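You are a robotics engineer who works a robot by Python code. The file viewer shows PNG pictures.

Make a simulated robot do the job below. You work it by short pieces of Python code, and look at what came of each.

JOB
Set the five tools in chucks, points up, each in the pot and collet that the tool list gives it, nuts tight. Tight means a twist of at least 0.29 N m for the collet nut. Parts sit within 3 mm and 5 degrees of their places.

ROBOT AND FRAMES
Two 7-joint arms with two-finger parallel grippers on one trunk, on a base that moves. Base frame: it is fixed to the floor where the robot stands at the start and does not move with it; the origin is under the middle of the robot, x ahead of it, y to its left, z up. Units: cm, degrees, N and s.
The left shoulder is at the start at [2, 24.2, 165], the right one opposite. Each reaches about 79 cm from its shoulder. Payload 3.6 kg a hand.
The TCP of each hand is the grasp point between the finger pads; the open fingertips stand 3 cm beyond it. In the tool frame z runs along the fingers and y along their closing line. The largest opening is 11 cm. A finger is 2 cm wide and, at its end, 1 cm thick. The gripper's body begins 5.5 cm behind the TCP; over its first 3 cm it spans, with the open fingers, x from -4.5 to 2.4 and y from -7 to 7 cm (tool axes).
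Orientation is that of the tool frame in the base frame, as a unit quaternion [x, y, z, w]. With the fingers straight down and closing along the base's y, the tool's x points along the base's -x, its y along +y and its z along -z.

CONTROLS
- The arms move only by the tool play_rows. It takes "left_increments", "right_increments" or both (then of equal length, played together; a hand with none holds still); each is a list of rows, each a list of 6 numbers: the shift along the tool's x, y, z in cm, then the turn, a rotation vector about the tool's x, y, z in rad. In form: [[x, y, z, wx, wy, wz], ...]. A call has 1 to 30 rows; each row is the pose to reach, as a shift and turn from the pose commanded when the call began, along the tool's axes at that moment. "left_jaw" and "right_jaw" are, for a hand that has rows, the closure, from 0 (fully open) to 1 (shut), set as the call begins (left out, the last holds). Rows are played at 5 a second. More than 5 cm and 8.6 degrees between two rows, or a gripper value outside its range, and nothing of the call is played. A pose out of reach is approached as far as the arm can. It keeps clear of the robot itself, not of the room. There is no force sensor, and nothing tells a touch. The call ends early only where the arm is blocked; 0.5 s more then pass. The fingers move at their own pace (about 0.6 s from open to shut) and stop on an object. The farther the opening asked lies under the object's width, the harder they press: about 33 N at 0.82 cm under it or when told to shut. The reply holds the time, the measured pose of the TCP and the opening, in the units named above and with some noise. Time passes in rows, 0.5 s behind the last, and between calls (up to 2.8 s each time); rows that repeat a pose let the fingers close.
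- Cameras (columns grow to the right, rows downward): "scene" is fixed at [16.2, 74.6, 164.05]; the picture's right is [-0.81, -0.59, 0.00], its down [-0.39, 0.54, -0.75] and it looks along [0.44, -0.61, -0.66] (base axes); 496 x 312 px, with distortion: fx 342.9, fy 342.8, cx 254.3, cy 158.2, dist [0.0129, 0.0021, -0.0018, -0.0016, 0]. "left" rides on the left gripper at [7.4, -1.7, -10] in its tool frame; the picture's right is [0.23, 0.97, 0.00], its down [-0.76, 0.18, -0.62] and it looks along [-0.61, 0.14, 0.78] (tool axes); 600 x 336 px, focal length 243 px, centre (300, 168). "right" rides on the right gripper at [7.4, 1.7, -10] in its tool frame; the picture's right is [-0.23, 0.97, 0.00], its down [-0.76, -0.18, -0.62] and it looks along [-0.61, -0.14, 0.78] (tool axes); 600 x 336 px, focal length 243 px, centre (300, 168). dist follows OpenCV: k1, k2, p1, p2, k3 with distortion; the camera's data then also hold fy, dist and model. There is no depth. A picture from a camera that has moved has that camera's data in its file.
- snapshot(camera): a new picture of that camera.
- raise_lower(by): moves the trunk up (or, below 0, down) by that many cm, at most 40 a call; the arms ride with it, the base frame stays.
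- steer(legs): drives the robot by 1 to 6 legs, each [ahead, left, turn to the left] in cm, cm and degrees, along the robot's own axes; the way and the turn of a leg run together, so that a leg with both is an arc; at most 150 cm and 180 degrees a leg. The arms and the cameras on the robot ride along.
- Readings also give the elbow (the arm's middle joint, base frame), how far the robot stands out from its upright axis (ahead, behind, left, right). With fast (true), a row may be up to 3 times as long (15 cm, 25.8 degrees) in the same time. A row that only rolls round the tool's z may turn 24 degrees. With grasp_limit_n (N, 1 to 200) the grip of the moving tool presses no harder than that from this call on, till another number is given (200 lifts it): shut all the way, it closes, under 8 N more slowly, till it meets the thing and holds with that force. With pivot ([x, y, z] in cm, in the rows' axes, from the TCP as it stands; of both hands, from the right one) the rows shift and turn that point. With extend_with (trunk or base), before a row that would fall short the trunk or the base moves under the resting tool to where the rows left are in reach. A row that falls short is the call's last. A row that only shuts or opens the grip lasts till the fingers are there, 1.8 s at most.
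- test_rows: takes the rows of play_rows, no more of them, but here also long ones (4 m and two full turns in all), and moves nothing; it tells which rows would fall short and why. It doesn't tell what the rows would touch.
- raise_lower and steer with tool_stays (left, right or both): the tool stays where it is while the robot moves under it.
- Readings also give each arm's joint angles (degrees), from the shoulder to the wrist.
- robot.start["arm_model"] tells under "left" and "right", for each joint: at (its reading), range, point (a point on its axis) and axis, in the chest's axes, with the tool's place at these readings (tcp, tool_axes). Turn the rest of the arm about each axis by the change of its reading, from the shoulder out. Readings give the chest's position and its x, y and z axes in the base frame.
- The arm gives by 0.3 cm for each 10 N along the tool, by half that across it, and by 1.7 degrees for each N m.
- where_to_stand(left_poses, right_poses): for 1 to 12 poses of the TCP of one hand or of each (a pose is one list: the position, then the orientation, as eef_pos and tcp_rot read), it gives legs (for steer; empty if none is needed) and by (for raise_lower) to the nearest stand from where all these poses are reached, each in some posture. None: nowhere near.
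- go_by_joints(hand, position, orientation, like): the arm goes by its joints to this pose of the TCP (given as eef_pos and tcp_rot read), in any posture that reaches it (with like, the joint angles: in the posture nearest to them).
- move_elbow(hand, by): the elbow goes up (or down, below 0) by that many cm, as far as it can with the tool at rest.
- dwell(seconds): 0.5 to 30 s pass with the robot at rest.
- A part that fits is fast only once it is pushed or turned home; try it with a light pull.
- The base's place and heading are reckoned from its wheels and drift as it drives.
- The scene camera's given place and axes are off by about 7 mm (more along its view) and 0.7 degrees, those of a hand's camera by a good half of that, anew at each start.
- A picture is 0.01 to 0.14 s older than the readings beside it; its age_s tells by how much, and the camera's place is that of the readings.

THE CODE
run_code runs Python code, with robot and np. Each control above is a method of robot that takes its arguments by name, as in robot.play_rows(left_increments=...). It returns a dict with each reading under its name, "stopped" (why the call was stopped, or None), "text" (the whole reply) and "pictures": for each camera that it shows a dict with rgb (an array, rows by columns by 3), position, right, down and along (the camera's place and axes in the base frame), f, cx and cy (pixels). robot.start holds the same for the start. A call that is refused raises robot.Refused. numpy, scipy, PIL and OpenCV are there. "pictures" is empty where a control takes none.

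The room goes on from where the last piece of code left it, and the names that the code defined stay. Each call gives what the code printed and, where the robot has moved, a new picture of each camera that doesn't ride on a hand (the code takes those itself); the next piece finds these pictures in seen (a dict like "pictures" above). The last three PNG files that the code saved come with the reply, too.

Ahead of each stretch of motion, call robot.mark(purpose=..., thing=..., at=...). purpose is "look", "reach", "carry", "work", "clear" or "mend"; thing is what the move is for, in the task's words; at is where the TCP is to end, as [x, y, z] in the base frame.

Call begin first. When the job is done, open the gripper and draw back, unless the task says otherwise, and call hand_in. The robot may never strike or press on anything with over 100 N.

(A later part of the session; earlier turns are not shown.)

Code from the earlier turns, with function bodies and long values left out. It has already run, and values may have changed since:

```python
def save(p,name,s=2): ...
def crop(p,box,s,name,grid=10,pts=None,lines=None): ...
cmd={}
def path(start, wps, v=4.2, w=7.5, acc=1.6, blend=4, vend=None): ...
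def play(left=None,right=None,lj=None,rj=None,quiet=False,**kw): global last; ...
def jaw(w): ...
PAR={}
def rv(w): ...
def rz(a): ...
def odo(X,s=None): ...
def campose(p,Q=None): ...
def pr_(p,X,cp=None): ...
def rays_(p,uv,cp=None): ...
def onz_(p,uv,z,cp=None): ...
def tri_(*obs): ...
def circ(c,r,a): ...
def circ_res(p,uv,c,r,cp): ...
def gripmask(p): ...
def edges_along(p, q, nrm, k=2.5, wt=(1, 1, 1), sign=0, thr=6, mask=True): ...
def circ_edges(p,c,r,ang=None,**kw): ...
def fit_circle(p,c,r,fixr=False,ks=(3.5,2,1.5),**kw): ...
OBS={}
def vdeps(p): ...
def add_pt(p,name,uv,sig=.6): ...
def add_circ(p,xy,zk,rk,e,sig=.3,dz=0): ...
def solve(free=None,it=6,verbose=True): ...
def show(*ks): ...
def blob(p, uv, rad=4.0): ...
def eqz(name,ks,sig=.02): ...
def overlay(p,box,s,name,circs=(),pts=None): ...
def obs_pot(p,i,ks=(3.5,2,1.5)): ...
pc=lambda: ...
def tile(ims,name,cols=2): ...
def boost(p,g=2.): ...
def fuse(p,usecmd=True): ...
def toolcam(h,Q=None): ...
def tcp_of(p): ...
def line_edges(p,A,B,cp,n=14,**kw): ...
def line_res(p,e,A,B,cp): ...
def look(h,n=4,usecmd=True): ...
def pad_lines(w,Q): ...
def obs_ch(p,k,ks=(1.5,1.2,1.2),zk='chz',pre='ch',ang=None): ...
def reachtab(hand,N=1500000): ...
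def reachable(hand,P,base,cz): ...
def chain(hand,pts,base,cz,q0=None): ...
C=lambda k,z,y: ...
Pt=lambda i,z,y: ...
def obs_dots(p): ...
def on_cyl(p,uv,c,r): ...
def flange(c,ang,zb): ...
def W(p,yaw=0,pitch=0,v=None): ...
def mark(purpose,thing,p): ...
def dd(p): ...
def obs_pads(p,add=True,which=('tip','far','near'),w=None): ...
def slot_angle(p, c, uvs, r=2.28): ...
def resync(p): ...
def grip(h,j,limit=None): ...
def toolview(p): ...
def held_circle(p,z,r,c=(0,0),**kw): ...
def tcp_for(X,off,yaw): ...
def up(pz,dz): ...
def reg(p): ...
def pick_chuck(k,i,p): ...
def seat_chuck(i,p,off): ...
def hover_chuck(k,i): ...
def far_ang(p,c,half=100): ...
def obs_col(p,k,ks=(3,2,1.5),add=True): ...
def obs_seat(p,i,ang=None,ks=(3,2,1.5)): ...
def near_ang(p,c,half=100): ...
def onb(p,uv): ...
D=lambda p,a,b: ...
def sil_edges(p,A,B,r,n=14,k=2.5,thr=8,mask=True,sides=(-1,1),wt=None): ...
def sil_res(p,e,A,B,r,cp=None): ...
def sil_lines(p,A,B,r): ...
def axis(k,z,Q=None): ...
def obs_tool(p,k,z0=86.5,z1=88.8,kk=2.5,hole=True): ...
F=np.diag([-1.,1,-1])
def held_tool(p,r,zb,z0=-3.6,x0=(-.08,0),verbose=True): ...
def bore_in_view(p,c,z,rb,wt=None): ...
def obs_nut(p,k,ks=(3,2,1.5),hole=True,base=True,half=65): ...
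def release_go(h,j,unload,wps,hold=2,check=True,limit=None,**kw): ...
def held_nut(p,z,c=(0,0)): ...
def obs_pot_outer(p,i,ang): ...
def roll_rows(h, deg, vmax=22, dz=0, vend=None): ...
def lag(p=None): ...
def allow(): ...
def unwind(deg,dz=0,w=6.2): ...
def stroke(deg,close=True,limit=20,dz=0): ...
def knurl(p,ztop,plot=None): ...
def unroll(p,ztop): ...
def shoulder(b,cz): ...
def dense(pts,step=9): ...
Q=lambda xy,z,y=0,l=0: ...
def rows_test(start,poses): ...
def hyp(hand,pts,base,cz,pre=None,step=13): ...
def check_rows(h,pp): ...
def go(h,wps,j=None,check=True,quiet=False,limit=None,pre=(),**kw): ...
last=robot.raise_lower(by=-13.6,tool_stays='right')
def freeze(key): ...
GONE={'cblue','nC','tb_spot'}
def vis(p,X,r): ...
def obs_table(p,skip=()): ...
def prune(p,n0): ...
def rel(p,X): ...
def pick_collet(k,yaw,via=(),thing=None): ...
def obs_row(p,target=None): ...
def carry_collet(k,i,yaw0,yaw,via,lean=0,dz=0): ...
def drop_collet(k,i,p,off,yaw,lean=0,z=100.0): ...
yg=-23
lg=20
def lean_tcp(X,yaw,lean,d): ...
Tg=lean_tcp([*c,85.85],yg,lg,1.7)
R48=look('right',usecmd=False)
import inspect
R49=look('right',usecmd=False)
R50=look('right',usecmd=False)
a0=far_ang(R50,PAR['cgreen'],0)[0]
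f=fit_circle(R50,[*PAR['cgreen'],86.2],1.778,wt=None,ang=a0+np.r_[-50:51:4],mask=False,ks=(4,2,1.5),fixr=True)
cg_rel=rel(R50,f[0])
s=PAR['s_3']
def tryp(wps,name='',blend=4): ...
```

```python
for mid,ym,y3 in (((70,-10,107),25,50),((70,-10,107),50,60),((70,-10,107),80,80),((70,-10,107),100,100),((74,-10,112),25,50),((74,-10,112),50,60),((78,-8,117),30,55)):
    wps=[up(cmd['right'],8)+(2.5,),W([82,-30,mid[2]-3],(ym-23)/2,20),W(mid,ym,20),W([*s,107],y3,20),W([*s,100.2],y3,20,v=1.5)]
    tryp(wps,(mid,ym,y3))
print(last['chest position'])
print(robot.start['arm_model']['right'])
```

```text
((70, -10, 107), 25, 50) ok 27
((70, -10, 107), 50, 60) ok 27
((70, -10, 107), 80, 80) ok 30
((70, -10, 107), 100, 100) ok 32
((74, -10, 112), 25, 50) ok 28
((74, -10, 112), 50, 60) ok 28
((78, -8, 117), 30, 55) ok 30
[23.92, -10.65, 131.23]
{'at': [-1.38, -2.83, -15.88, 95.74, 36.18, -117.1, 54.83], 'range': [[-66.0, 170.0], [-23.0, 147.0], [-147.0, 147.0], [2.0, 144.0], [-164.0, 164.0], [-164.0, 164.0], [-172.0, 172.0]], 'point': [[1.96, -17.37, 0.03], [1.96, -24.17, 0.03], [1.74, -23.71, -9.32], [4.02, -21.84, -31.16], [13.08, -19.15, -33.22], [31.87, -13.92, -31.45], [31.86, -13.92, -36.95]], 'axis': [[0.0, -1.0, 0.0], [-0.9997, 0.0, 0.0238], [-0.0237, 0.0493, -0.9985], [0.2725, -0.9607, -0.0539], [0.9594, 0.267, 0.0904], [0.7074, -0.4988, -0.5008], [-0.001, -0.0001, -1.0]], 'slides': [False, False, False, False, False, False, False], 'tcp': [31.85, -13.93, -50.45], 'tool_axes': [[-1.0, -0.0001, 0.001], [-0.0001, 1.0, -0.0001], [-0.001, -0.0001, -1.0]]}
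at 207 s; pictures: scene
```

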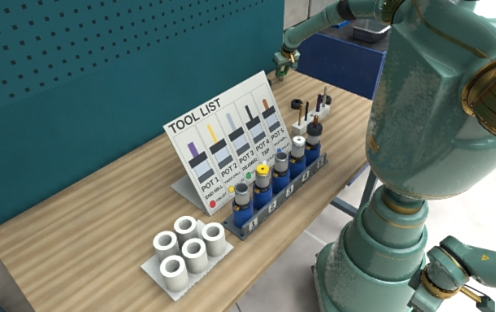

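```python
y3=55
offg=np.array([0.61,0.0,0])
T=tcp_for([*PAR['s_3'],100.1],offg,y3);print(T)
mark('carry','green collet',W(T)[0])
wps=[up(cmd['right'],8)+(2.5,),W([81,-31,106],10,20),W([69.5,-10.5,110],42,20),W([T[0],T[1],107],y3,20),W([T[0],T[1],103.7],y3,20,v=1.5)]
go('right',wps,blend=[3.5,6,6,1.4])
R51=look('right',usecmd=False);dd(R51);obs_row(R51,3);save(R51,'a.png')
P,Rm=tcp_of(R51);cw=P+Rm.apply(F@cg_rel);print('collet top world',cw,'seat',PAR['s_3'])
a0=far_ang(R51,cw[:2],0)[0]
f=fit_circle(R51,cw,1.778,wt=None,ang=a0+np.r_[-50:51:4],mask=False,ks=(4,2,1.5),fixr=True);print(f[0],f[1],f[3],rel(R51,f[0]))
overlay(R51,(200,50,400,220),5,'b.png',[(f[0],1.778),([*PAR['s_3'],PAR['sz'][0]],PAR['chri'][0])],f[2])
```

```text
[ 55.03   9.43 100.1 ]
t 212.1 rows 25
right pos [ 54.89   9.55 103.76] ypr [54.86 20.09  0.21] err [0.07 0.09 0.06] rerr [ 0.19  0.11 -0.23] w 3.51 q [  56   24  -71  121   87 -126  112] elbow [ 66 -19 114]
77 right cam [ 0.08 -0.03  0.04] [ 0.13  0.22 -0.23] read [0.07 0.09 0.06] [ 0.19  0.11 -0.23]
view 77 {'dgrn': 0.27, 's_1': 0.85, 's_3': 0.22} corr [-0.01  0.01  0.02 -0.02 -0.02  0.01]
collet top world [ 55.44   9.93 102.52] seat [55.38  9.93]
[ 55.42   9.95 102.52] 1.7779881816073133 0.2294387089161637 [ 0.15  0.02 -1.37]
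at 212 s; pictures: scene, a.png, b.png
```

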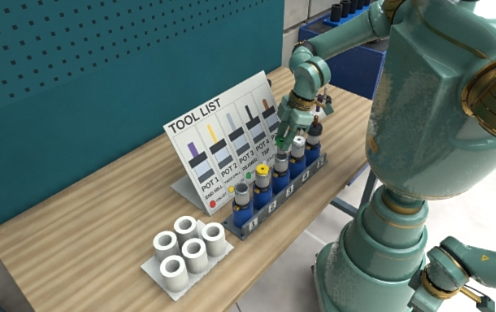

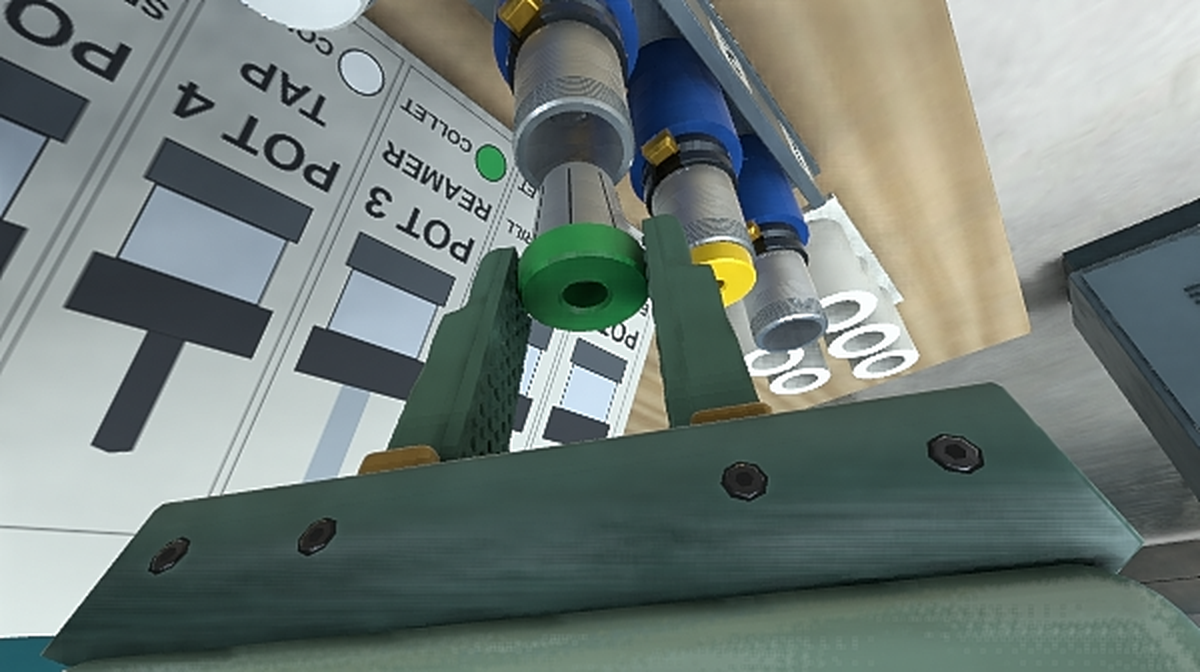

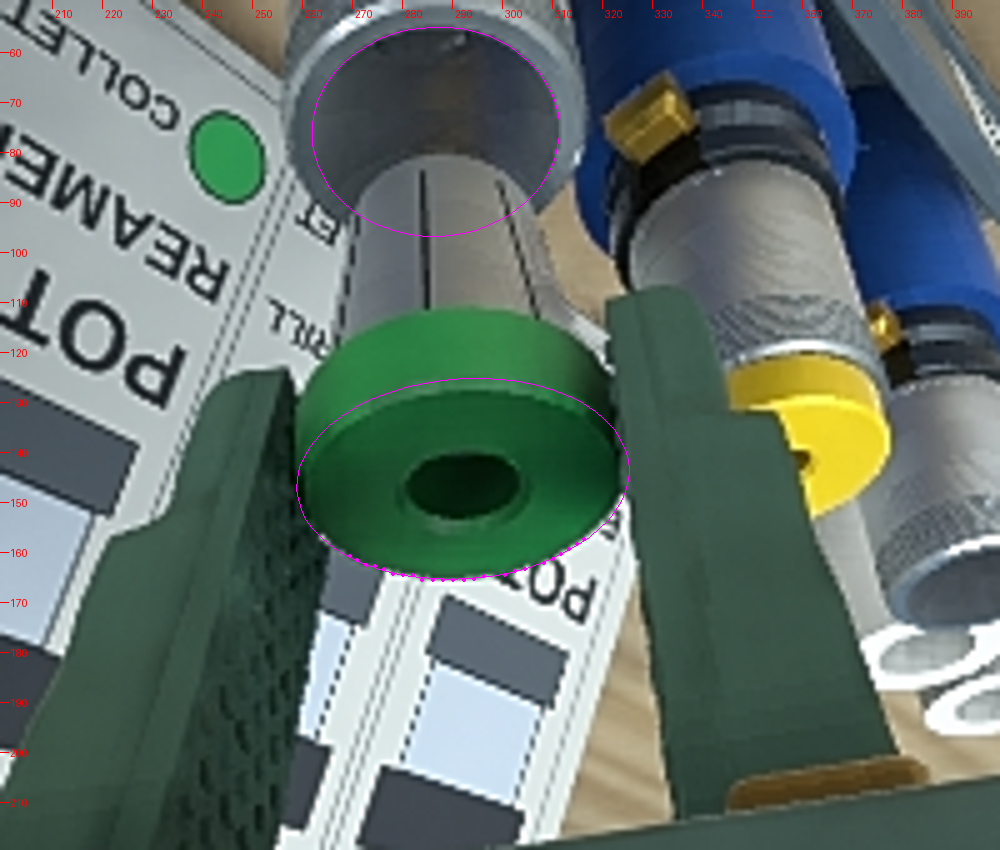

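```python
R52=drop_collet('green',3,R51,(0.60,0.0),y3,lean=20,z=100.1)
```

```text
t 213.3 rows 4
right pos [ 54.92   9.62 100.1 ] ypr [55.59 19.72 -0.38] err [0.1  0.15 0.  ] rerr [-0.43 -0.13  0.29] w 3.51 q [  51   23  -71  118   78 -122  106] elbow [ 64 -21 112]
t 214.6 rows 1
right pos [ 54.83   9.63 100.07] ypr [55.59 19.72 -0.38] err [ 0.01  0.16 -0.03] rerr [-0.43 -0.13  0.29] w 4.39 q [  51   23  -71  118   78 -122  106] elbow [ 64 -21 112]
view 78 {'dgrn': 0.31} corr [ 0.01 -0.01  0.    0.03  0.04  0.04]
seated collet [55.38  9.92 97.72] 1.8585579590078773 0.17162070627741755 chuck [55.38  9.93]
at 215 s; pictures: scene, b.png
```

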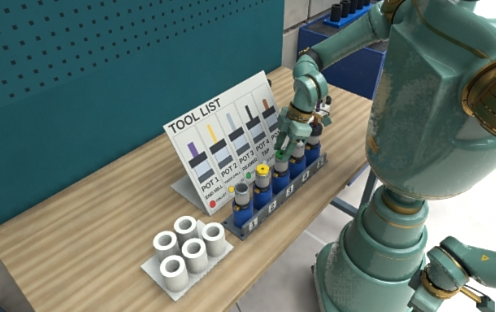

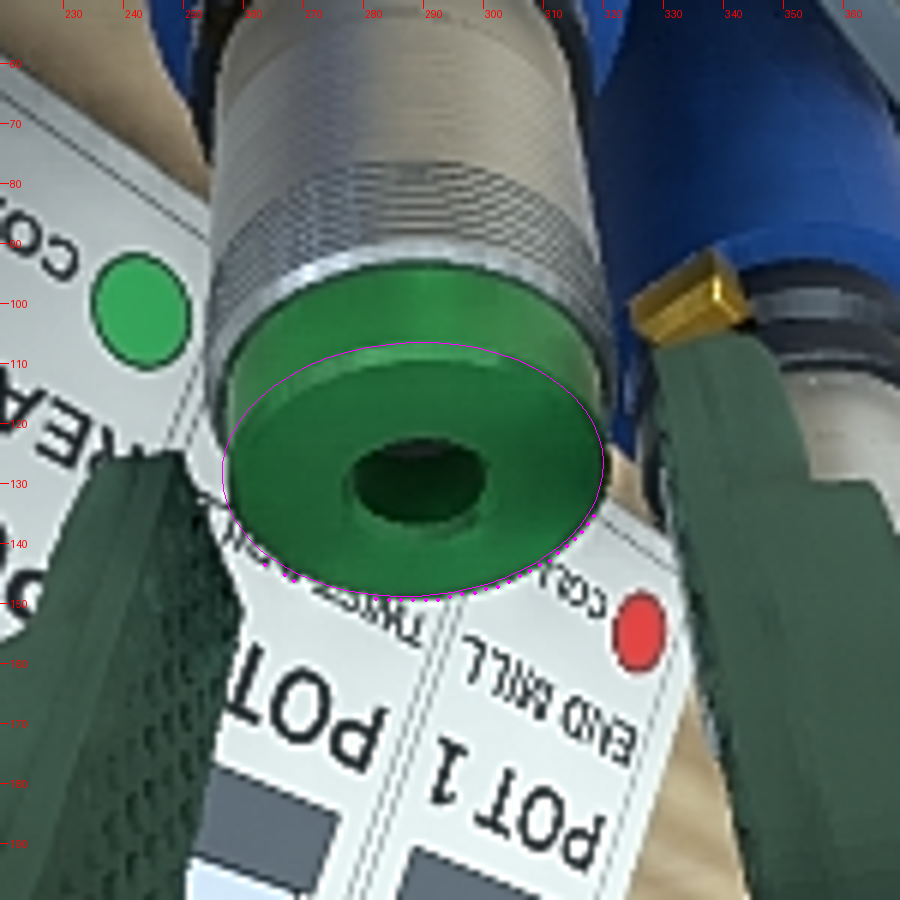

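```python
for k in ('drill','tap','reamer','mill'): print(k,PAR['tb_'+k],PAR['tt_'+k],PAR['tr_'+k],PAR['th_'+k])
d=axis('drill',93)
s2=PAR['s_2']
for yd in (-4.6,40,85.4):
    wps=[up(cmd['right'],4)+(2.5,),W([64,-5,105],(55+yd)/2,8),W([d[0],d[1],103],yd),W([d[0],d[1],94.35],yd,v=2),W([d[0],d[1],101.5],yd),W([65,-8,108],(yd+70)/2),W([60,8,112],70),W([*s2,112.5],70),W([*s2,104],70)]
    tryp(wps,yd,blend=[2,4,2,0,2,4,4,1])
import dis
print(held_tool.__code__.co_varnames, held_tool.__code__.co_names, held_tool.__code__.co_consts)
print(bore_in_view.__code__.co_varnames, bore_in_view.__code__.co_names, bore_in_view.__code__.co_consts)
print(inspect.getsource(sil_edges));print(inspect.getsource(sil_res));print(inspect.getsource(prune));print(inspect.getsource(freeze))
```

```text
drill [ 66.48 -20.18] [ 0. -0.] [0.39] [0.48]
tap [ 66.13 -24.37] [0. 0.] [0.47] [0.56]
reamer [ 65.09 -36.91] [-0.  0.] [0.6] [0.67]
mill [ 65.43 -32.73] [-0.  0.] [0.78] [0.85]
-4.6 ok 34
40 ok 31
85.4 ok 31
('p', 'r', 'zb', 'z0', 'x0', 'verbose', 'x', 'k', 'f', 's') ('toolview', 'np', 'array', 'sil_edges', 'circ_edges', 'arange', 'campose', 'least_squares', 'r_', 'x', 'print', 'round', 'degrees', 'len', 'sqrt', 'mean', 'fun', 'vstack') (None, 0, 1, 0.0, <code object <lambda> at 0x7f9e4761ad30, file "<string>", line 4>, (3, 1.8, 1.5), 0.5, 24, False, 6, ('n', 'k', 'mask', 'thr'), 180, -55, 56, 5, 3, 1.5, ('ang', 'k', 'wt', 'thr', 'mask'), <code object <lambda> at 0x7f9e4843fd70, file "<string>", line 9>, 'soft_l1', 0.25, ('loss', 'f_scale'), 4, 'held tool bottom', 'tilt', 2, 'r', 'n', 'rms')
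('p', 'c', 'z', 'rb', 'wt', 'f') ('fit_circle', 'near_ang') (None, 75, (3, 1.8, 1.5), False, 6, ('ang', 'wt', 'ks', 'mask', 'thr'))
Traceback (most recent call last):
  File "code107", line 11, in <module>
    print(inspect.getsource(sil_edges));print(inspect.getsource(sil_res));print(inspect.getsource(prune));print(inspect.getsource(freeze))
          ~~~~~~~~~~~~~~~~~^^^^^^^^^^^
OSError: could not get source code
at 215 s; pictures: scene
```

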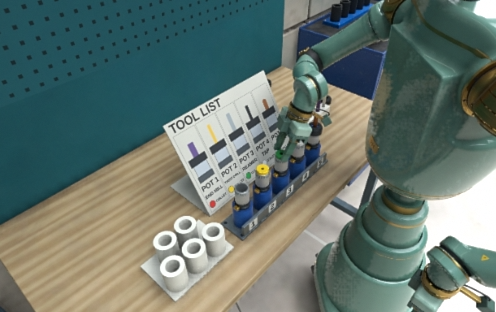

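```python
yd=85.4;d=axis('drill',93)
mark('reach','twist drill',W([d[0],d[1],94.35])[0])
pp=path(cmd['right'],[up(cmd['right'],4)+(2.5,),W([64,-5,105],70,8),W([d[0],d[1],103.5],yd),W([d[0],d[1],99.5],yd,v=2)],blend=[2,5,2])
check_rows('right',pp)
print(len(pp),[np.round(x[0][2],1) for x in pp])
# the fingers must be above the collet before they close: two parts of one flowing path
n0=next(i for i,x in enumerate(pp) if x[0][2]>102.6)
print(n0)
```

```text
14 [np.float64(101.0), np.float64(103.1), np.float64(104.2), np.float64(104.4), np.float64(104.6), np.float64(104.8), np.float64(104.8), np.float64(104.6), np.float64(104.2), np.float64(103.8), np.float64(103.3), np.float64(102.1), np.float64(100.3), np.float64(99.5)]
1
at 215 s; pictures: scene
```

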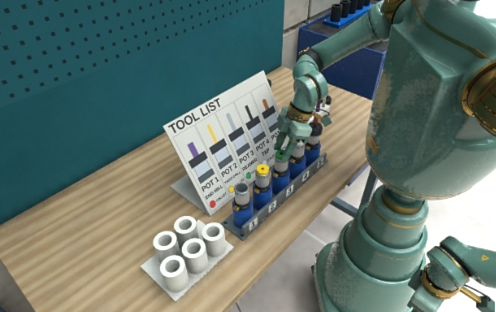

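```python
play(right=pp)
R53=look('right',usecmd=False);dd(R53)
n0=set(OBS)
es=[]
for k in ('drill',):
    es.append(obs_tool(R53,k))
obs_row(R53)
print(prune(R53,n0))
print(PAR['tb_drill'],PAR['tt_drill'],PAR['tr_drill'],rel(R53,axis('drill',93)),rel(R53,axis('drill',86)))
save(R53,'a.png')
crop(R53,(230,30,370,220),5,'b.png',pts=np.vstack(es),lines=[pr_(R53,np.array([axis('drill',85.6),axis('drill',94.8)]))])
```

```text
t 217.9 rows 14
right pos [ 66.51 -20.19  99.75] ypr [85.7  -0.08 -0.08] err [ 0.15 -0.04  0.25] rerr [-0.08 -0.08  0.14] w 4.39 q [ 30  82 -51 134  95 -93  33] elbow [ 64 -48 126]
79 right cam [0.07 0.01 0.37] [-0.11 -0.09  0.18] read [ 0.15 -0.04  0.25] [-0.08 -0.08  0.14]
view 79 {} corr [0. 0. 0. 0. 0. 0.]
view 79 {'sil': 0.47, 'tb_drill': 0.26} corr [-0.01 -0.    0.   -0.01 -0.03 -0.02]
[(79, 'sil', 'drill'), (79, 'tb_drill', 'th_drill')]
[ 66.48 -20.18] [ 0. -0.] [0.39] [ 0.05  0.12 -6.79] [  0.09   0.14 -13.79]
at 218 s; pictures: scene, a.png, b.png
```

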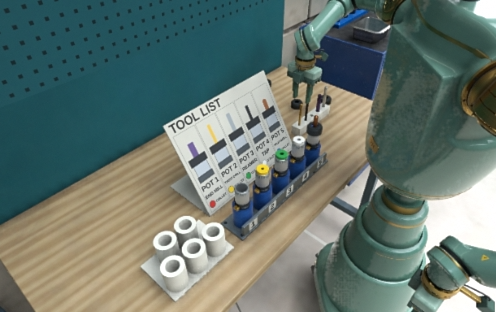

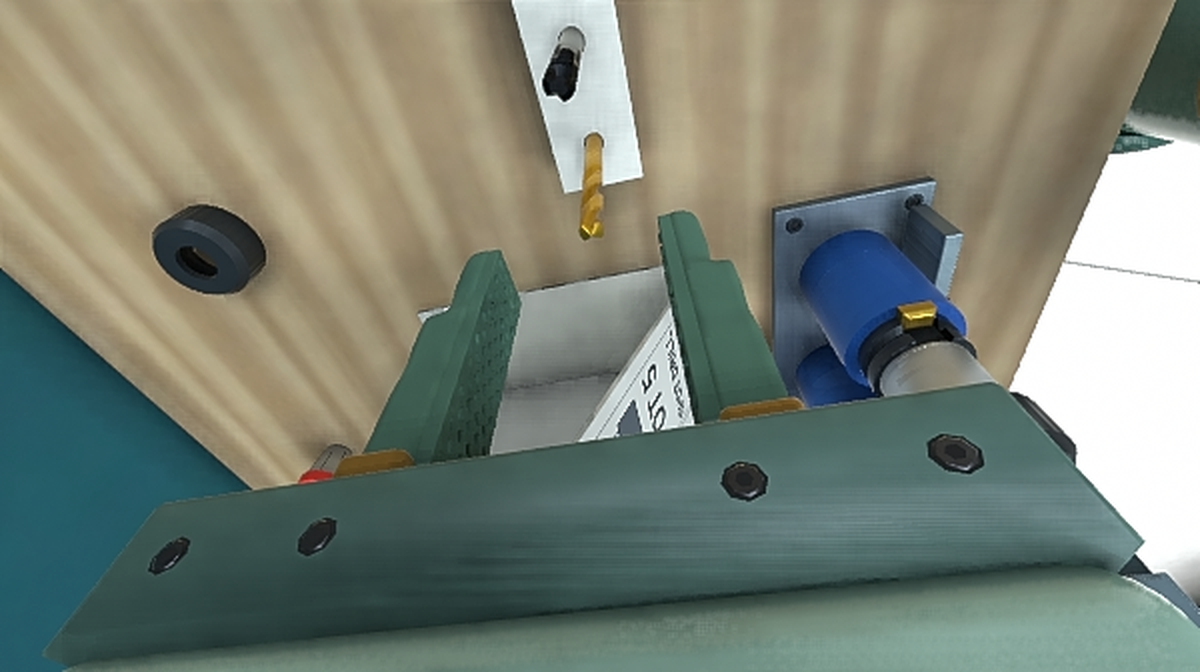

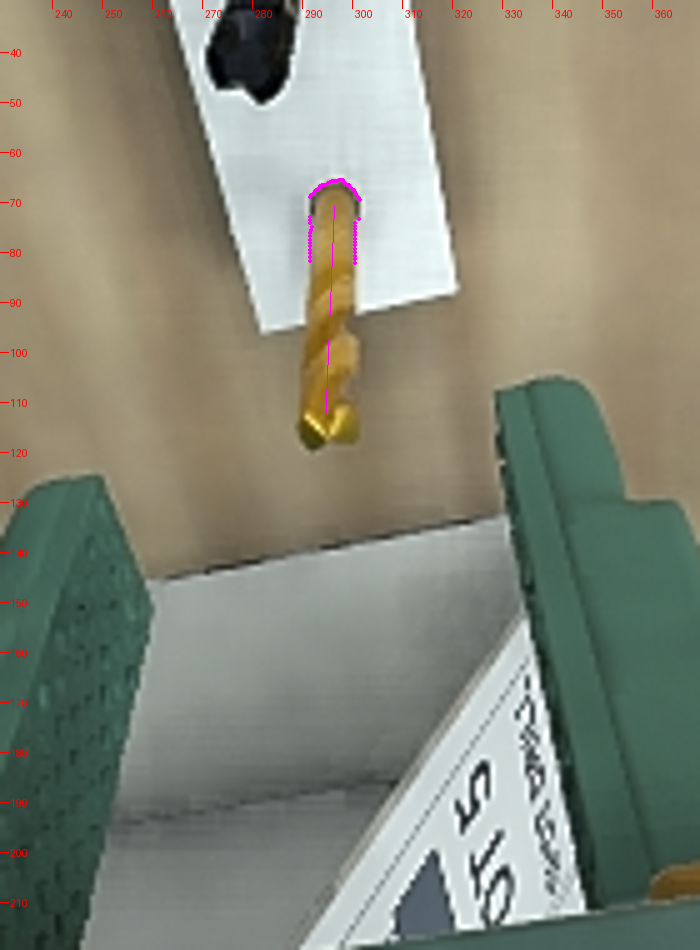

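```python
resync(R53);d=axis('drill',93)
go('right',[W([d[0],d[1],94.3],yd,v=1.5)],j=jaw(2.0),limit=200)
R54=look('right',usecmd=False);dd(R54)
n0=set(OBS);e=obs_tool(R54,'drill');prune(R54,n0)
print(rel(R54,axis('drill',93)),rel(R54,axis('drill',86)),tcp_of(R54)[0])
crop(R54,(230,30,370,220),5,'b.png',pts=e,lines=[pr_(R54,np.array([axis('drill',85.6),axis('drill',94.8)]))])
```

```text
t 219.3 rows 5
right pos [ 66.25 -20.07  94.14] ypr [85.7  -0.08 -0.08] err [-0.11  0.08 -0.16] rerr [-0.08 -0.08  0.14] w 1.98 q [ 25  77 -54 128  85 -87  31] elbow [ 64 -47 123]
80 right cam [-0.21  0.16 -0.08] [-0.1  -0.05  0.14] read [-0.11  0.08 -0.16] [-0.08 -0.08  0.14]
view 80 {'sil': 0.13, 'tb_drill': 0.21} corr [-0.01 -0.02  0.    0.14 -0.07 -0.  ]
[-0.05 -0.02 -1.18] [-0.   -0.   -8.18] [ 66.46 -20.17  94.18]
at 219 s; pictures: scene, b.png
```

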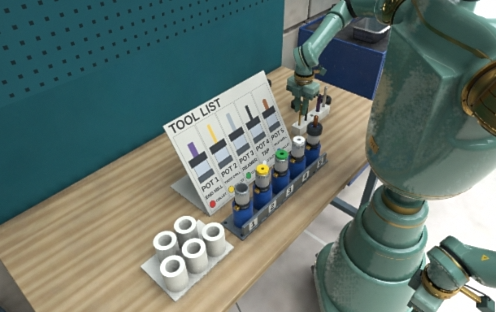

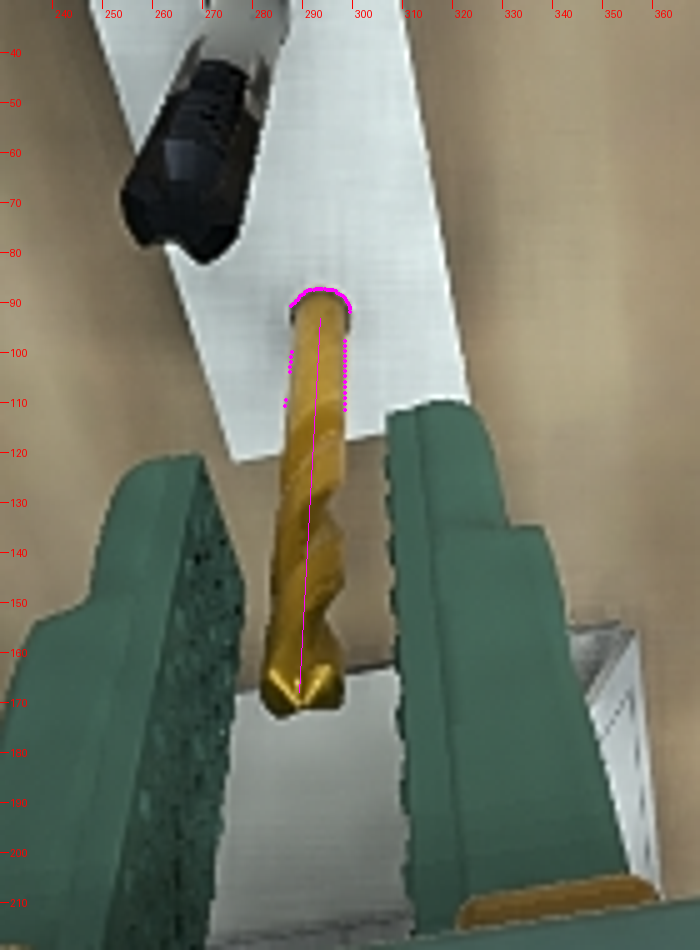

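```python
grip('right',jaw(0.18),limit=22);GONE.add('tb_drill')
print(last['right_width'])
assert 0.5<last['right_width']<0.9
zg=tcp_of(R54)[0][2];zb=82.7-zg;print(zg,zb)
s2=PAR['s_2']
mark('carry','twist drill',W([*s2,zg+9.77])[0])
zh=97.82+1.2-zb
go('right',[up(cmd['right'],7)+(2.2,),W([65,-8,108],yd),W([60,8,112.6],yd),W([*s2,112.6],yd),W([*s2,zh],yd,v=1.2)],blend=[2.5,5,4,1])
R55=look('right',usecmd=False);dd(R55);obs_row(R55)
ht=held_tool(R55,0.39,zb);print(ht[0] if isinstance(ht,tuple) else ht)
save(R55,'a.png')
```

```text
t 220.3 rows 1
right pos [ 66.27 -20.04  94.16] ypr [85.7  -0.08 -0.08] err [-0.09  0.11 -0.14] rerr [-0.08 -0.08  0.14] w 0.69 q [ 25  77 -54 128  85 -87  31] elbow [ 64 -47 123]
0.69
94.17563173655819 -11.475631736558185
t 224.2 rows 17
right pos [ 55.69  18.76 110.2 ] ypr [85.7  -0.24 -0.09] err [-0.18  0.21 -0.3 ] rerr [-0.25 -0.07  0.14] w 0.69 q [  76    5  -70   83  120 -134   77] elbow [ 64  -8 122]
81 right cam [-0.42  0.27 -0.1 ] [-0.14  0.    0.2 ] read [-0.18  0.21 -0.3 ] [-0.25 -0.07  0.14]
view 81 {'dred': 0.11, 'dyel': 0.18} corr [ 0.01 -0.01  0.    0.03  0.02  0.02]
held tool bottom [  0.01  -0.   -11.48] tilt [-0.48  0.03] r 0.393 n 41 22 rms 0.25
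[  0.01  -0.   -11.48]
at 224 s; pictures: scene, a.png
```

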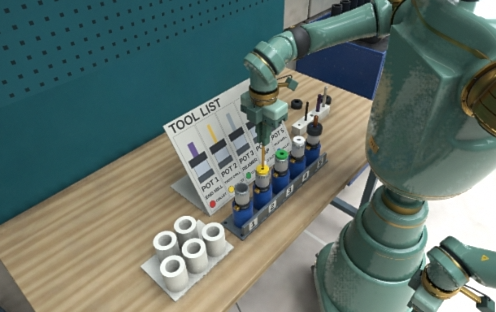

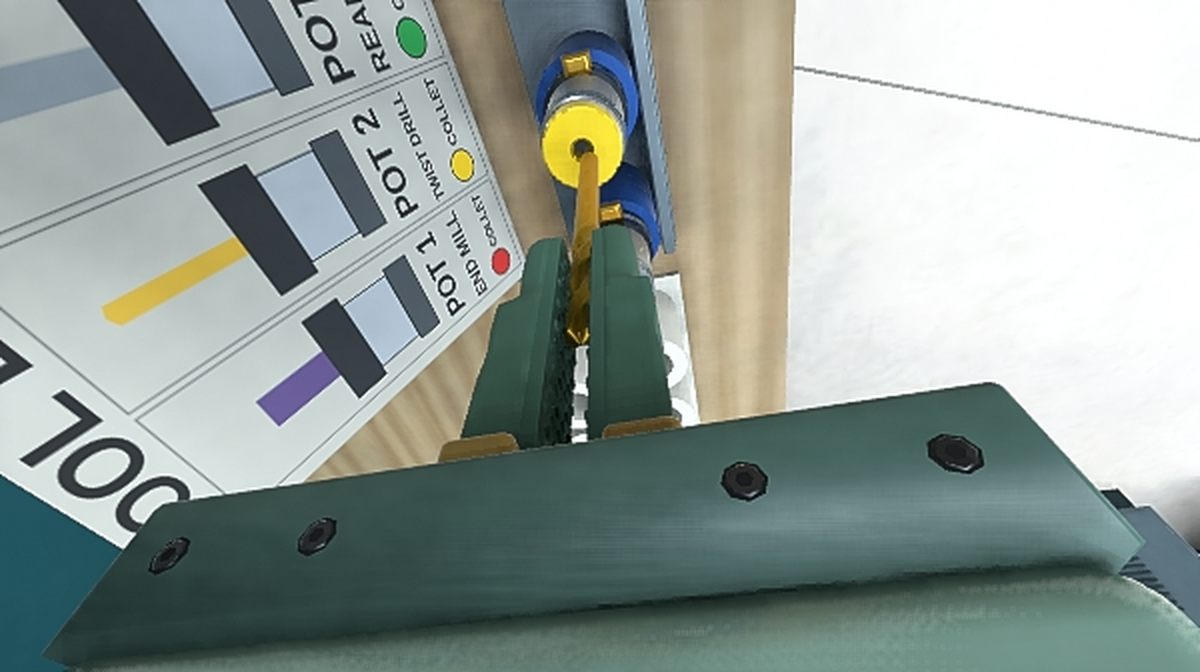

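```python
def bore2(p,i,rb,z=97.82):
    s=PAR['s_%d'%i]
    f=bore_in_view(p,s,z,rb) if True else None
    return f
try:
    fb=bore_in_view(R55,[*s2],97.82,0.39+0.13)
except Exception as e:
    print('err',e); fb=bore_in_view(R55,np.array(s2),97.82,0.52)
print(fb[0],fb[1],len(fb[2]),fb[3])
fo=fit_circle(R55,[*s2,97.72],1.778,wt=None,ang=far_ang(R55,s2,0)[0]+np.r_[-150:-20:4,20:150:4],mask=False,ks=(4,2,1.5));print('outer',fo[0],fo[1],len(fo[2]),fo[3])
P,Rm=tcp_of(R55);bw=P+Rm.apply(F@ht[0]);print('tcp',P,'bottom',bw,'seat',s2)
crop(R55,(265,45,320,110),14,'b.png',pts=np.vstack([fb[2],fo[2],ht[-1] if np.ndim(ht[-1])==2 else np.zeros((0,2))]),lines=[pr_(R55,circ(bw,0.39,np.arange(0,361,10)))])
print([np.shape(x) for x in ht])
```

```text
[56.12 18.53 97.82] 0.5167679467072348 37 0.13649960069069308
outer [56.08 18.45 97.72] 1.8280462797518182 59 0.4325731010154221
tcp [ 55.84  18.78 110.32] bottom [55.85 18.75 98.84] seat [56.11 18.51]
[(3,), (2,), (63, 2)]
at 224 s; pictures: b.png
```

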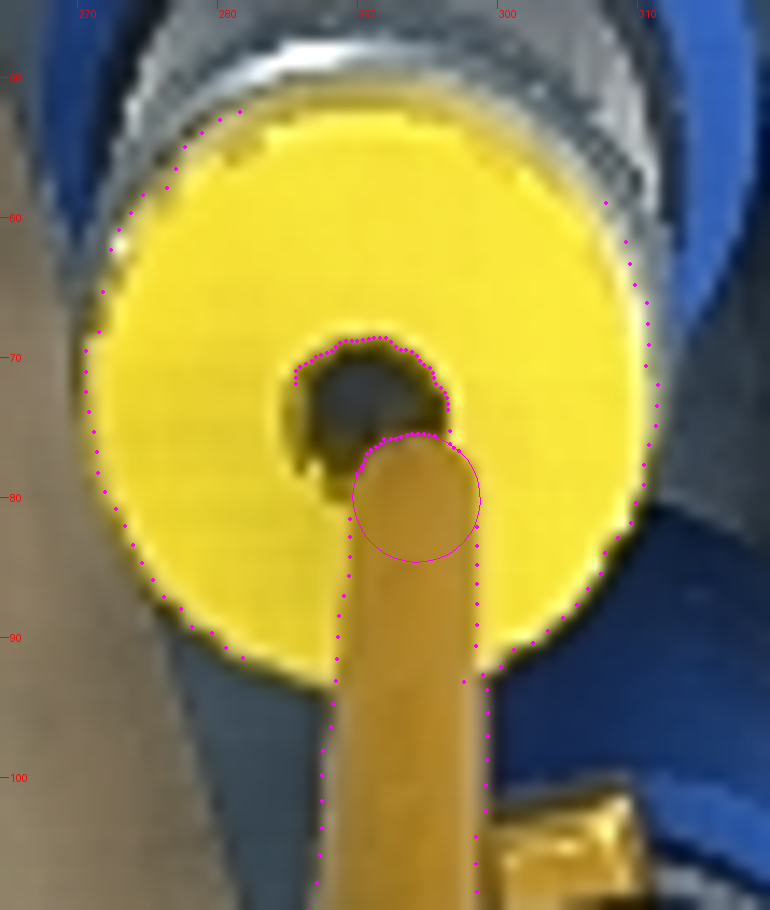

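```python
def aim_tool(p,bore,off,zbot,yaw,v=.6):
    resync(p);T=tcp_for([bore[0],bore[1],zbot],off,yaw);go('right',[W(T,yaw,v=v)],check=False);return T
def see_tool(i,r,zb,off=None,name='b.png'):
    p=look('right',usecmd=False);dd(p);obs_row(p)
    s=PAR['s_%d'%i]
    h=held_tool(p,r,zb)
    P,Rm=tcp_of(p);o=h[0] if off is None else off;bw=P+Rm.apply(F@o)
    a0=far_ang(p,s,0)[0]
    fo=fit_circle(p,[*s,97.72],1.778,wt=None,ang=a0+np.r_[-110:-20:4,20:110:4],mask=False,ks=(3,2,1.5))
    try: fb=bore_in_view(p,[*s],97.82,r+.13)
    except Exception: fb=None
    print('tcp',P,'bottom',bw,'seat',s,'| outer',None if not fo else (fo[0],round(fo[1],3)),'| bore',None if not fb else (fb[0],round(fb[1],3),len(fb[2]),round(fb[3],2)))
    u,v=pr_(p,np.array([*s,97.82]))[0].round().astype(int)
    crop(p,(u-28,v-28,u+28,v+34),14,name,pts=np.vstack([x[2] for x in (fo,fb) if x]+[h[2]]),lines=[pr_(p,circ(bw,r,np.arange(0,361,10)))])
    return p,h,fb,fo,bw
offd=ht[0].copy()
aim_tool(R55,(56.125,18.515),offd,98.15,yd)
R56,h,fb,fo,bw=see_tool(2,.39,zb,offd)
```

```text
t 225.0 rows 2
right pos [ 56.02  18.46 109.57] ypr [85.22  0.15  0.33] err [ 0.13 -0.08 -0.06] rerr [ 0.17  0.32 -0.35] w 0.69 q [  75    6  -69   84  118 -133   76] elbow [ 64  -8 122]
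82 right cam [ 0.03 -0.09  0.13] [ 0.38  0.19 -0.41] read [ 0.13 -0.08 -0.06] [ 0.17  0.32 -0.35]
view 82 {'dyel': 0.23} corr [ 0.01 -0.01  0.    0.02  0.03  0.02]
held tool bottom [ -0.22   0.04 -11.48] tilt [ 1.03 -0.19] r 0.386 n 42 23 rms 0.36
tcp [ 56.23  18.45 109.68] bottom [56.18 18.51 98.2 ] seat [56.11 18.51] | outer (array([56.07, 18.5 , 97.72]), np.float64(1.827)) | bore (array([56.15, 18.59, 97.82]), np.float64(0.556), 38, 0.14)
at 225 s; pictures: scene, b.png
```

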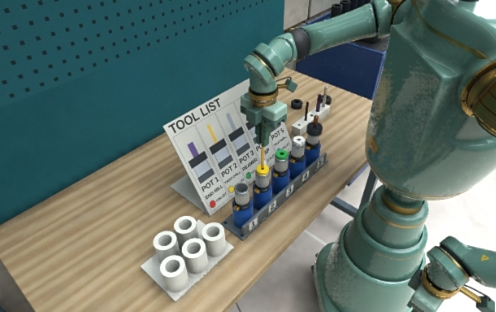

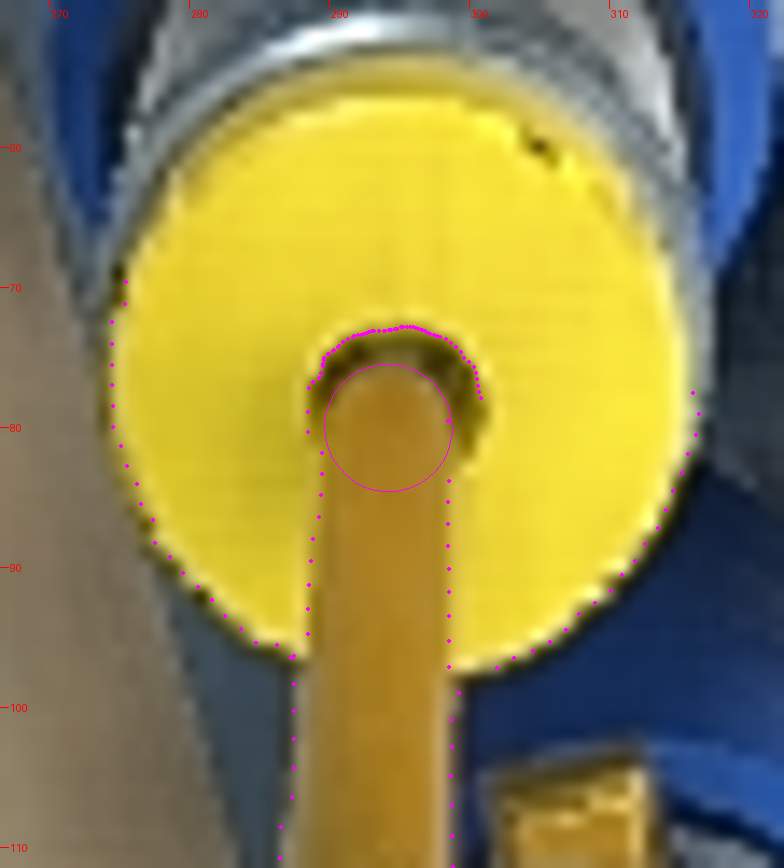

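```python
c=cmd['right'];cmd_before=c
go('right',[(c[0]+np.array([-0.03,0.01,-0.9]),c[1],.5)],check=False)
R57=look('right',usecmd=False);dd(R57);obs_row(R57)
P,Rm=tcp_of(R57);bw=P+Rm.apply(F@offd);print(P,bw)
crop(R57,(255,45,335,185),7,'b.png',lines=[pr_(R57,circ(bw,.39,np.arange(0,361,10)))])
```

```text
t 225.7 rows 2
right pos [ 55.89  18.44 108.64] ypr [85.22  0.23  0.41] err [ 0.03 -0.11 -0.09] rerr [ 0.26  0.4  -0.35] w 0.69 q [  73    6  -69   84  116 -133   75] elbow [ 64  -9 121]
83 right cam [ 0.08 -0.06  0.09] [ 0.4   0.46 -0.34] read [ 0.03 -0.11 -0.09] [ 0.26  0.4  -0.35]
view 83 {'dyel': 0.42} corr [-0.   -0.02 -0.    0.06 -0.01  0.02]
[ 56.21  18.42 108.75] [56.14 18.49 97.27]
at 226 s; pictures: scene, b.png
```

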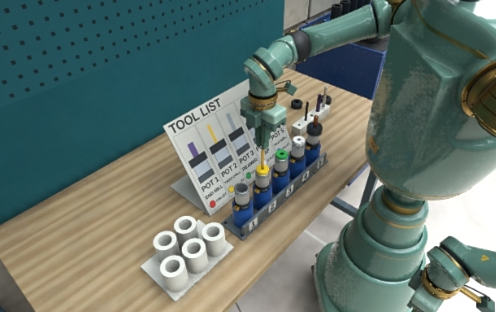

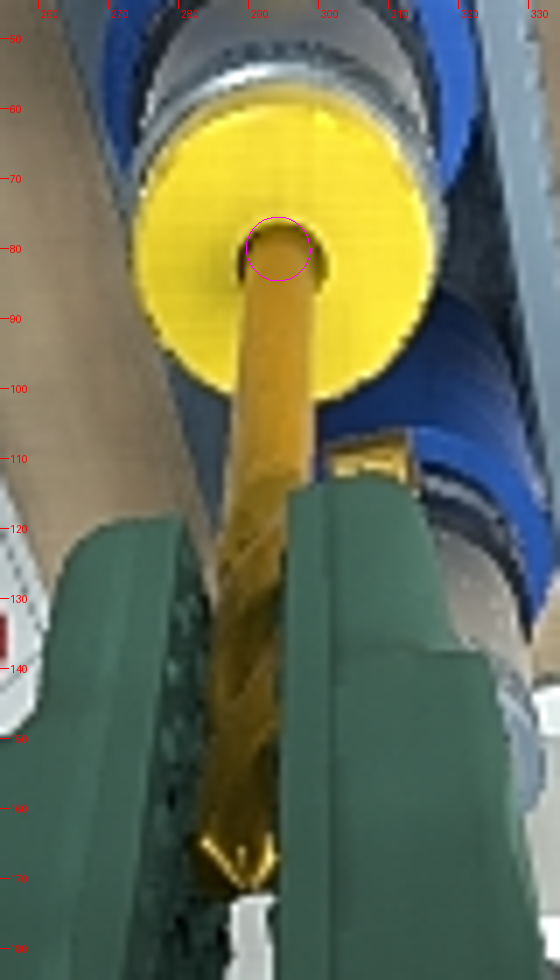

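```python
c=cmd['right']
T=tcp_for([56.125,18.52,zg+9.77-0.35],np.array([-0.03,0,0]),yd)
Pn,_=tcp_of(R57)
# keep the commanded orientation; shift by what the camera measured
tgt=(c[0]+(odo(T)-odo(Pn))*np.array([.6,.6,1]),c[1])
mark('work','twist drill',tgt[0])
go('right',[(tgt[0]+[0,0,.8],c[1],1.0),(tgt[0],c[1],.5)],check=False,blend=.3)
R58=look('right',usecmd=False);dd(R58);obs_row(R58)
P,Rm=tcp_of(R58);bw=P+Rm.apply(F@offd);print(P,bw)
crop(R58,(255,65,335,185),7,'b.png')
```

```text
t 227.4 rows 7
right pos [ 55.92  18.6  103.94] ypr [85.38  0.17 -0.16] err [ 0.11 -0.03  0.37] rerr [ 0.16 -0.17 -0.19] w 0.69 q [  66    5  -68   82  106 -130   70] elbow [ 62  -9 118]
84 right cam [-0.02 -0.17  0.44] [ 0.18 -0.25 -0.22] read [ 0.11 -0.03  0.37] [ 0.16 -0.17 -0.19]
view 84 {'dyel': 0.26, 'dgrn': 0.17} corr [ 0.   -0.01 -0.    0.02  0.01  0.  ]
[ 56.11  18.51 103.98] [56.16 18.55 92.5 ]
at 227 s; pictures: scene, b.png
```

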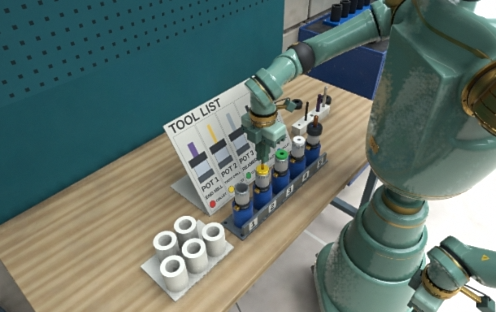

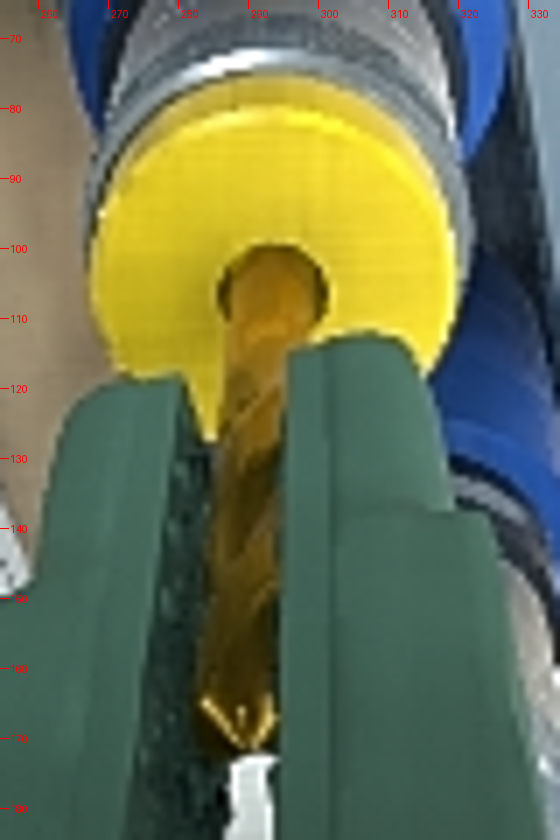

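```python
ims=[crop(R53,(283,103,308,125),20,None,grid=5),crop(R54,(277,156,302,178),20,None,grid=5),crop(R58,(277,156,302,178),20,None,grid=5)]
tile(ims,'a.png',3)
def z_on_axis(p,uv,xy):
    zs=np.arange(90,108,.01);U=pr_(p,np.c_[np.full_like(zs,xy[0]),np.full_like(zs,xy[1]),zs]);k=np.argmin(np.abs(U[:,1]-uv[1]));return zs[k],U[k]
for v in (114,115,116,117): print('R53',v,z_on_axis(R53,(295,v),PAR['tb_drill']))
for v in (168,169,170,171): print('R54',v,z_on_axis(R54,(289.5,v),PAR['tb_drill']),'R58',z_on_axis(R58,(289.5,v),(56.115,18.51)))
```

```text
R53 114 (np.float64(94.64000000000237), array([294.92, 114.02]))
R53 115 (np.float64(94.78000000000245), array([294.89, 115.  ]))
R53 116 (np.float64(94.92000000000252), array([294.85, 115.98]))
R53 117 (np.float64(95.06000000000259), array([294.82, 116.98]))
R54 168 (np.float64(94.75000000000243), array([289.87, 167.95])) R58 (np.float64(104.54000000000744), array([290.23, 167.98]))
R54 169 (np.float64(94.83000000000247), array([289.81, 169.02])) R58 (np.float64(104.62000000000748), array([290.18, 169.06]))
R54 170 (np.float64(94.9000000000025), array([289.77, 169.96])) R58 (np.float64(104.69000000000752), array([290.13, 170.  ]))
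R54 171 (np.float64(94.98000000000255), array([289.71, 171.05])) R58 (np.float64(104.76000000000755), array([290.09, 170.96]))
at 227 s; pictures: a.png
```

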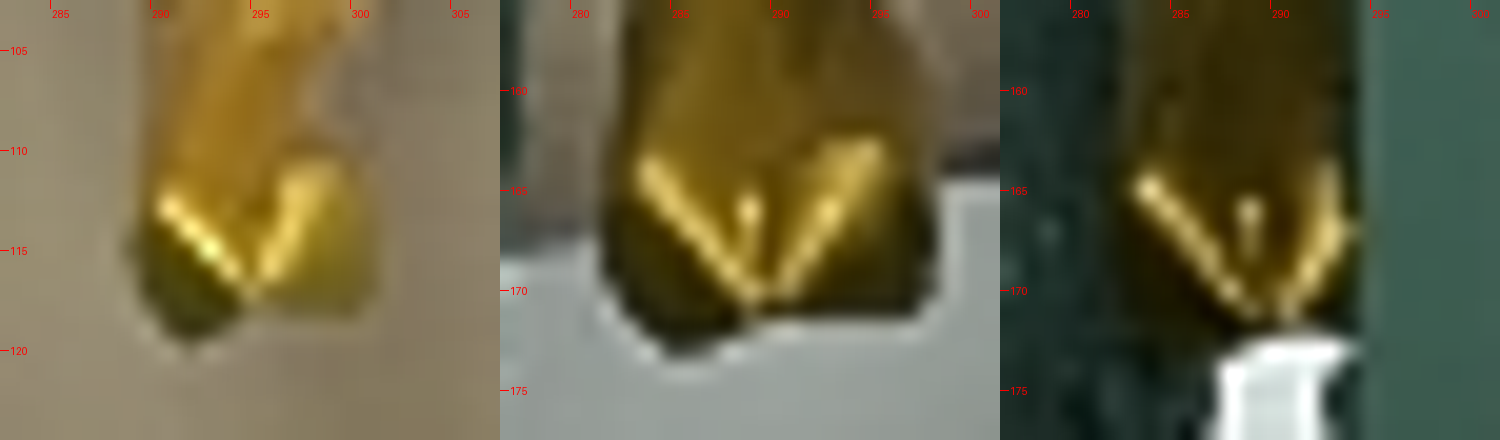

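```python
TIP={2:104.83,5:102.0}
yn=185;c=cmd['right'];n=PAR['nA']
mark('clear','twist drill',c[0]+[0,0,6])
unl=(c[0]+[0,0,.35],c[1])
wps=[up(unl,6.5)+(2.8,),W([63,0,111],115),W([73,-27,101],165),W([*n,95],yn),W([*n,90],yn,v=2)]
pp=[unl]*2+path(unl,wps,blend=[2,6,5,2.5]);check_rows('right',pp);print(len(pp))
mark('reach','nut',W([*n,85.95])[0])
play(right=pp,rj=jaw(6.6),grasp_limit_n=200)
R59=look('right',usecmd=False);dd(R59);obs_table(R59);print(PAR['nA'],rel(R59,[*PAR['nA'],84.56]))
overlay(R59,(0,0,600,336),2,'a.png',[([*PAR['nA'],84.56],1.08),([*PAR['nA'],82.08],2.5)])
```

```text
24
t 232.5 rows 24
right pos [ 76.66 -35.34  89.7 ] ypr [-174.96    0.01    0.11] err [ 0.09 -0.15 -0.3 ] rerr [-0.11 -0.01 -0.12] w 6.6 q [ -21   46   23  101   85 -109 -116] elbow [ 51 -49 111]
85 right cam [-0.08 -0.33 -0.15] [ 0.02 -0.05 -0.25] read [ 0.09 -0.15 -0.3 ] [-0.11 -0.01 -0.12]
view 85 {'nA': 0.36} corr [ 0.01 -0.   -0.    0.09  0.1  -0.  ]
[ 76.65 -35.28] [ 0.08 -0.16 -5.21]
at 233 s; pictures: scene, a.png
```

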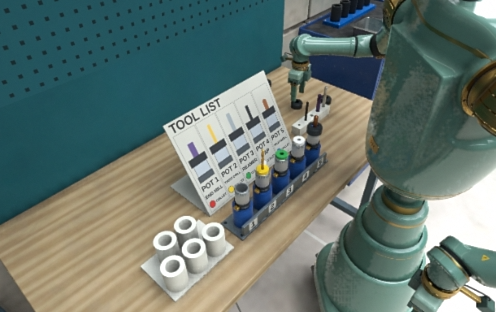

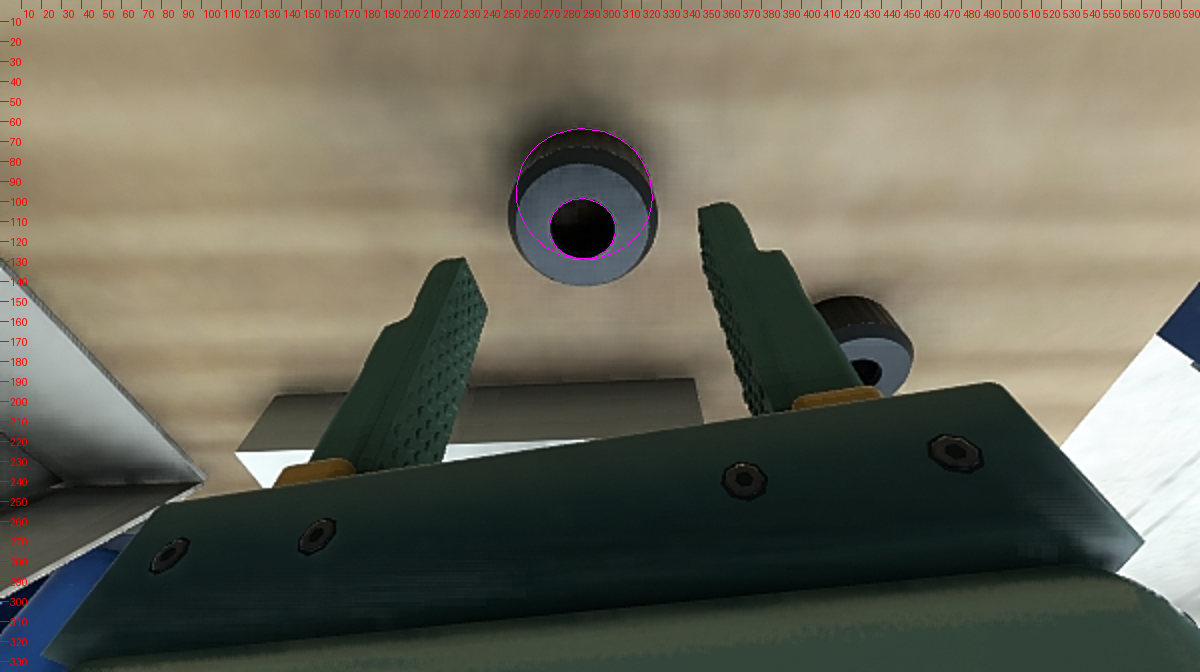

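```python
resync(R59);n=PAR['nA']
go('right',[W([*n,85.55],yn,v=1.5)])
R60=look('right',usecmd=False);dd(R60);obs_table(R60);r_=rel(R60,[*PAR['nA'],84.56]);print(r_)
assert abs(r_[1])<.3 and abs(r_[0])<.3
grip('right',jaw(4.1),limit=7.5);GONE.add('nA');print(last['right_width'])
R61=look('right',usecmd=False);f=held_nut(R61,r_[2])
crop(R61,(200,60,400,230),5,'a.png',pts=f[2])
s2=PAR['s_2']
for y2 in (280,290,300):
    wps=[up(cmd['right'],8)+(2.5,),W([74,-27,103],yn+25),W([63,0,111],yn+75),W([*s2,111],y2),W([*s2,99.5],y2,v=1.5)]
    tryp(wps,y2,blend=[3,5,6,1.5])
```

```text
t 233.7 rows 4
right pos [ 76.52 -35.31  85.54] ypr [-174.84    0.01    0.11] err [-0.05 -0.12 -0.01] rerr [-0.11 -0.01 -0.01] w 6.6 q [ -18   42   19   95   77 -103 -123] elbow [ 51 -48 109]
86 right cam [-0.19 -0.09 -0.05] [ 0.05  0.02 -0.21] read [-0.05 -0.12 -0.01] [-0.11 -0.01 -0.01]
view 86 {'nA': 0.39} corr [-0.   -0.01 -0.    0.15  0.07 -0.03]
[ 0.03 -0.04 -0.93]
t 235.6 rows 1
right pos [ 76.5  -35.29  85.56] ypr [-174.84    0.01    0.11] err [-0.07 -0.1   0.01] rerr [-0.11 -0.01 -0.01] w 5.06 q [ -18   42   19   95   77 -103 -123] elbow [ 51 -48 109]
5.06
held nut [ 0.06  0.01 -0.93] 1.08 48 0.14
280 ok 28
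290 ok 28
300 ok 29
at 236 s; pictures: scene, a.png
```

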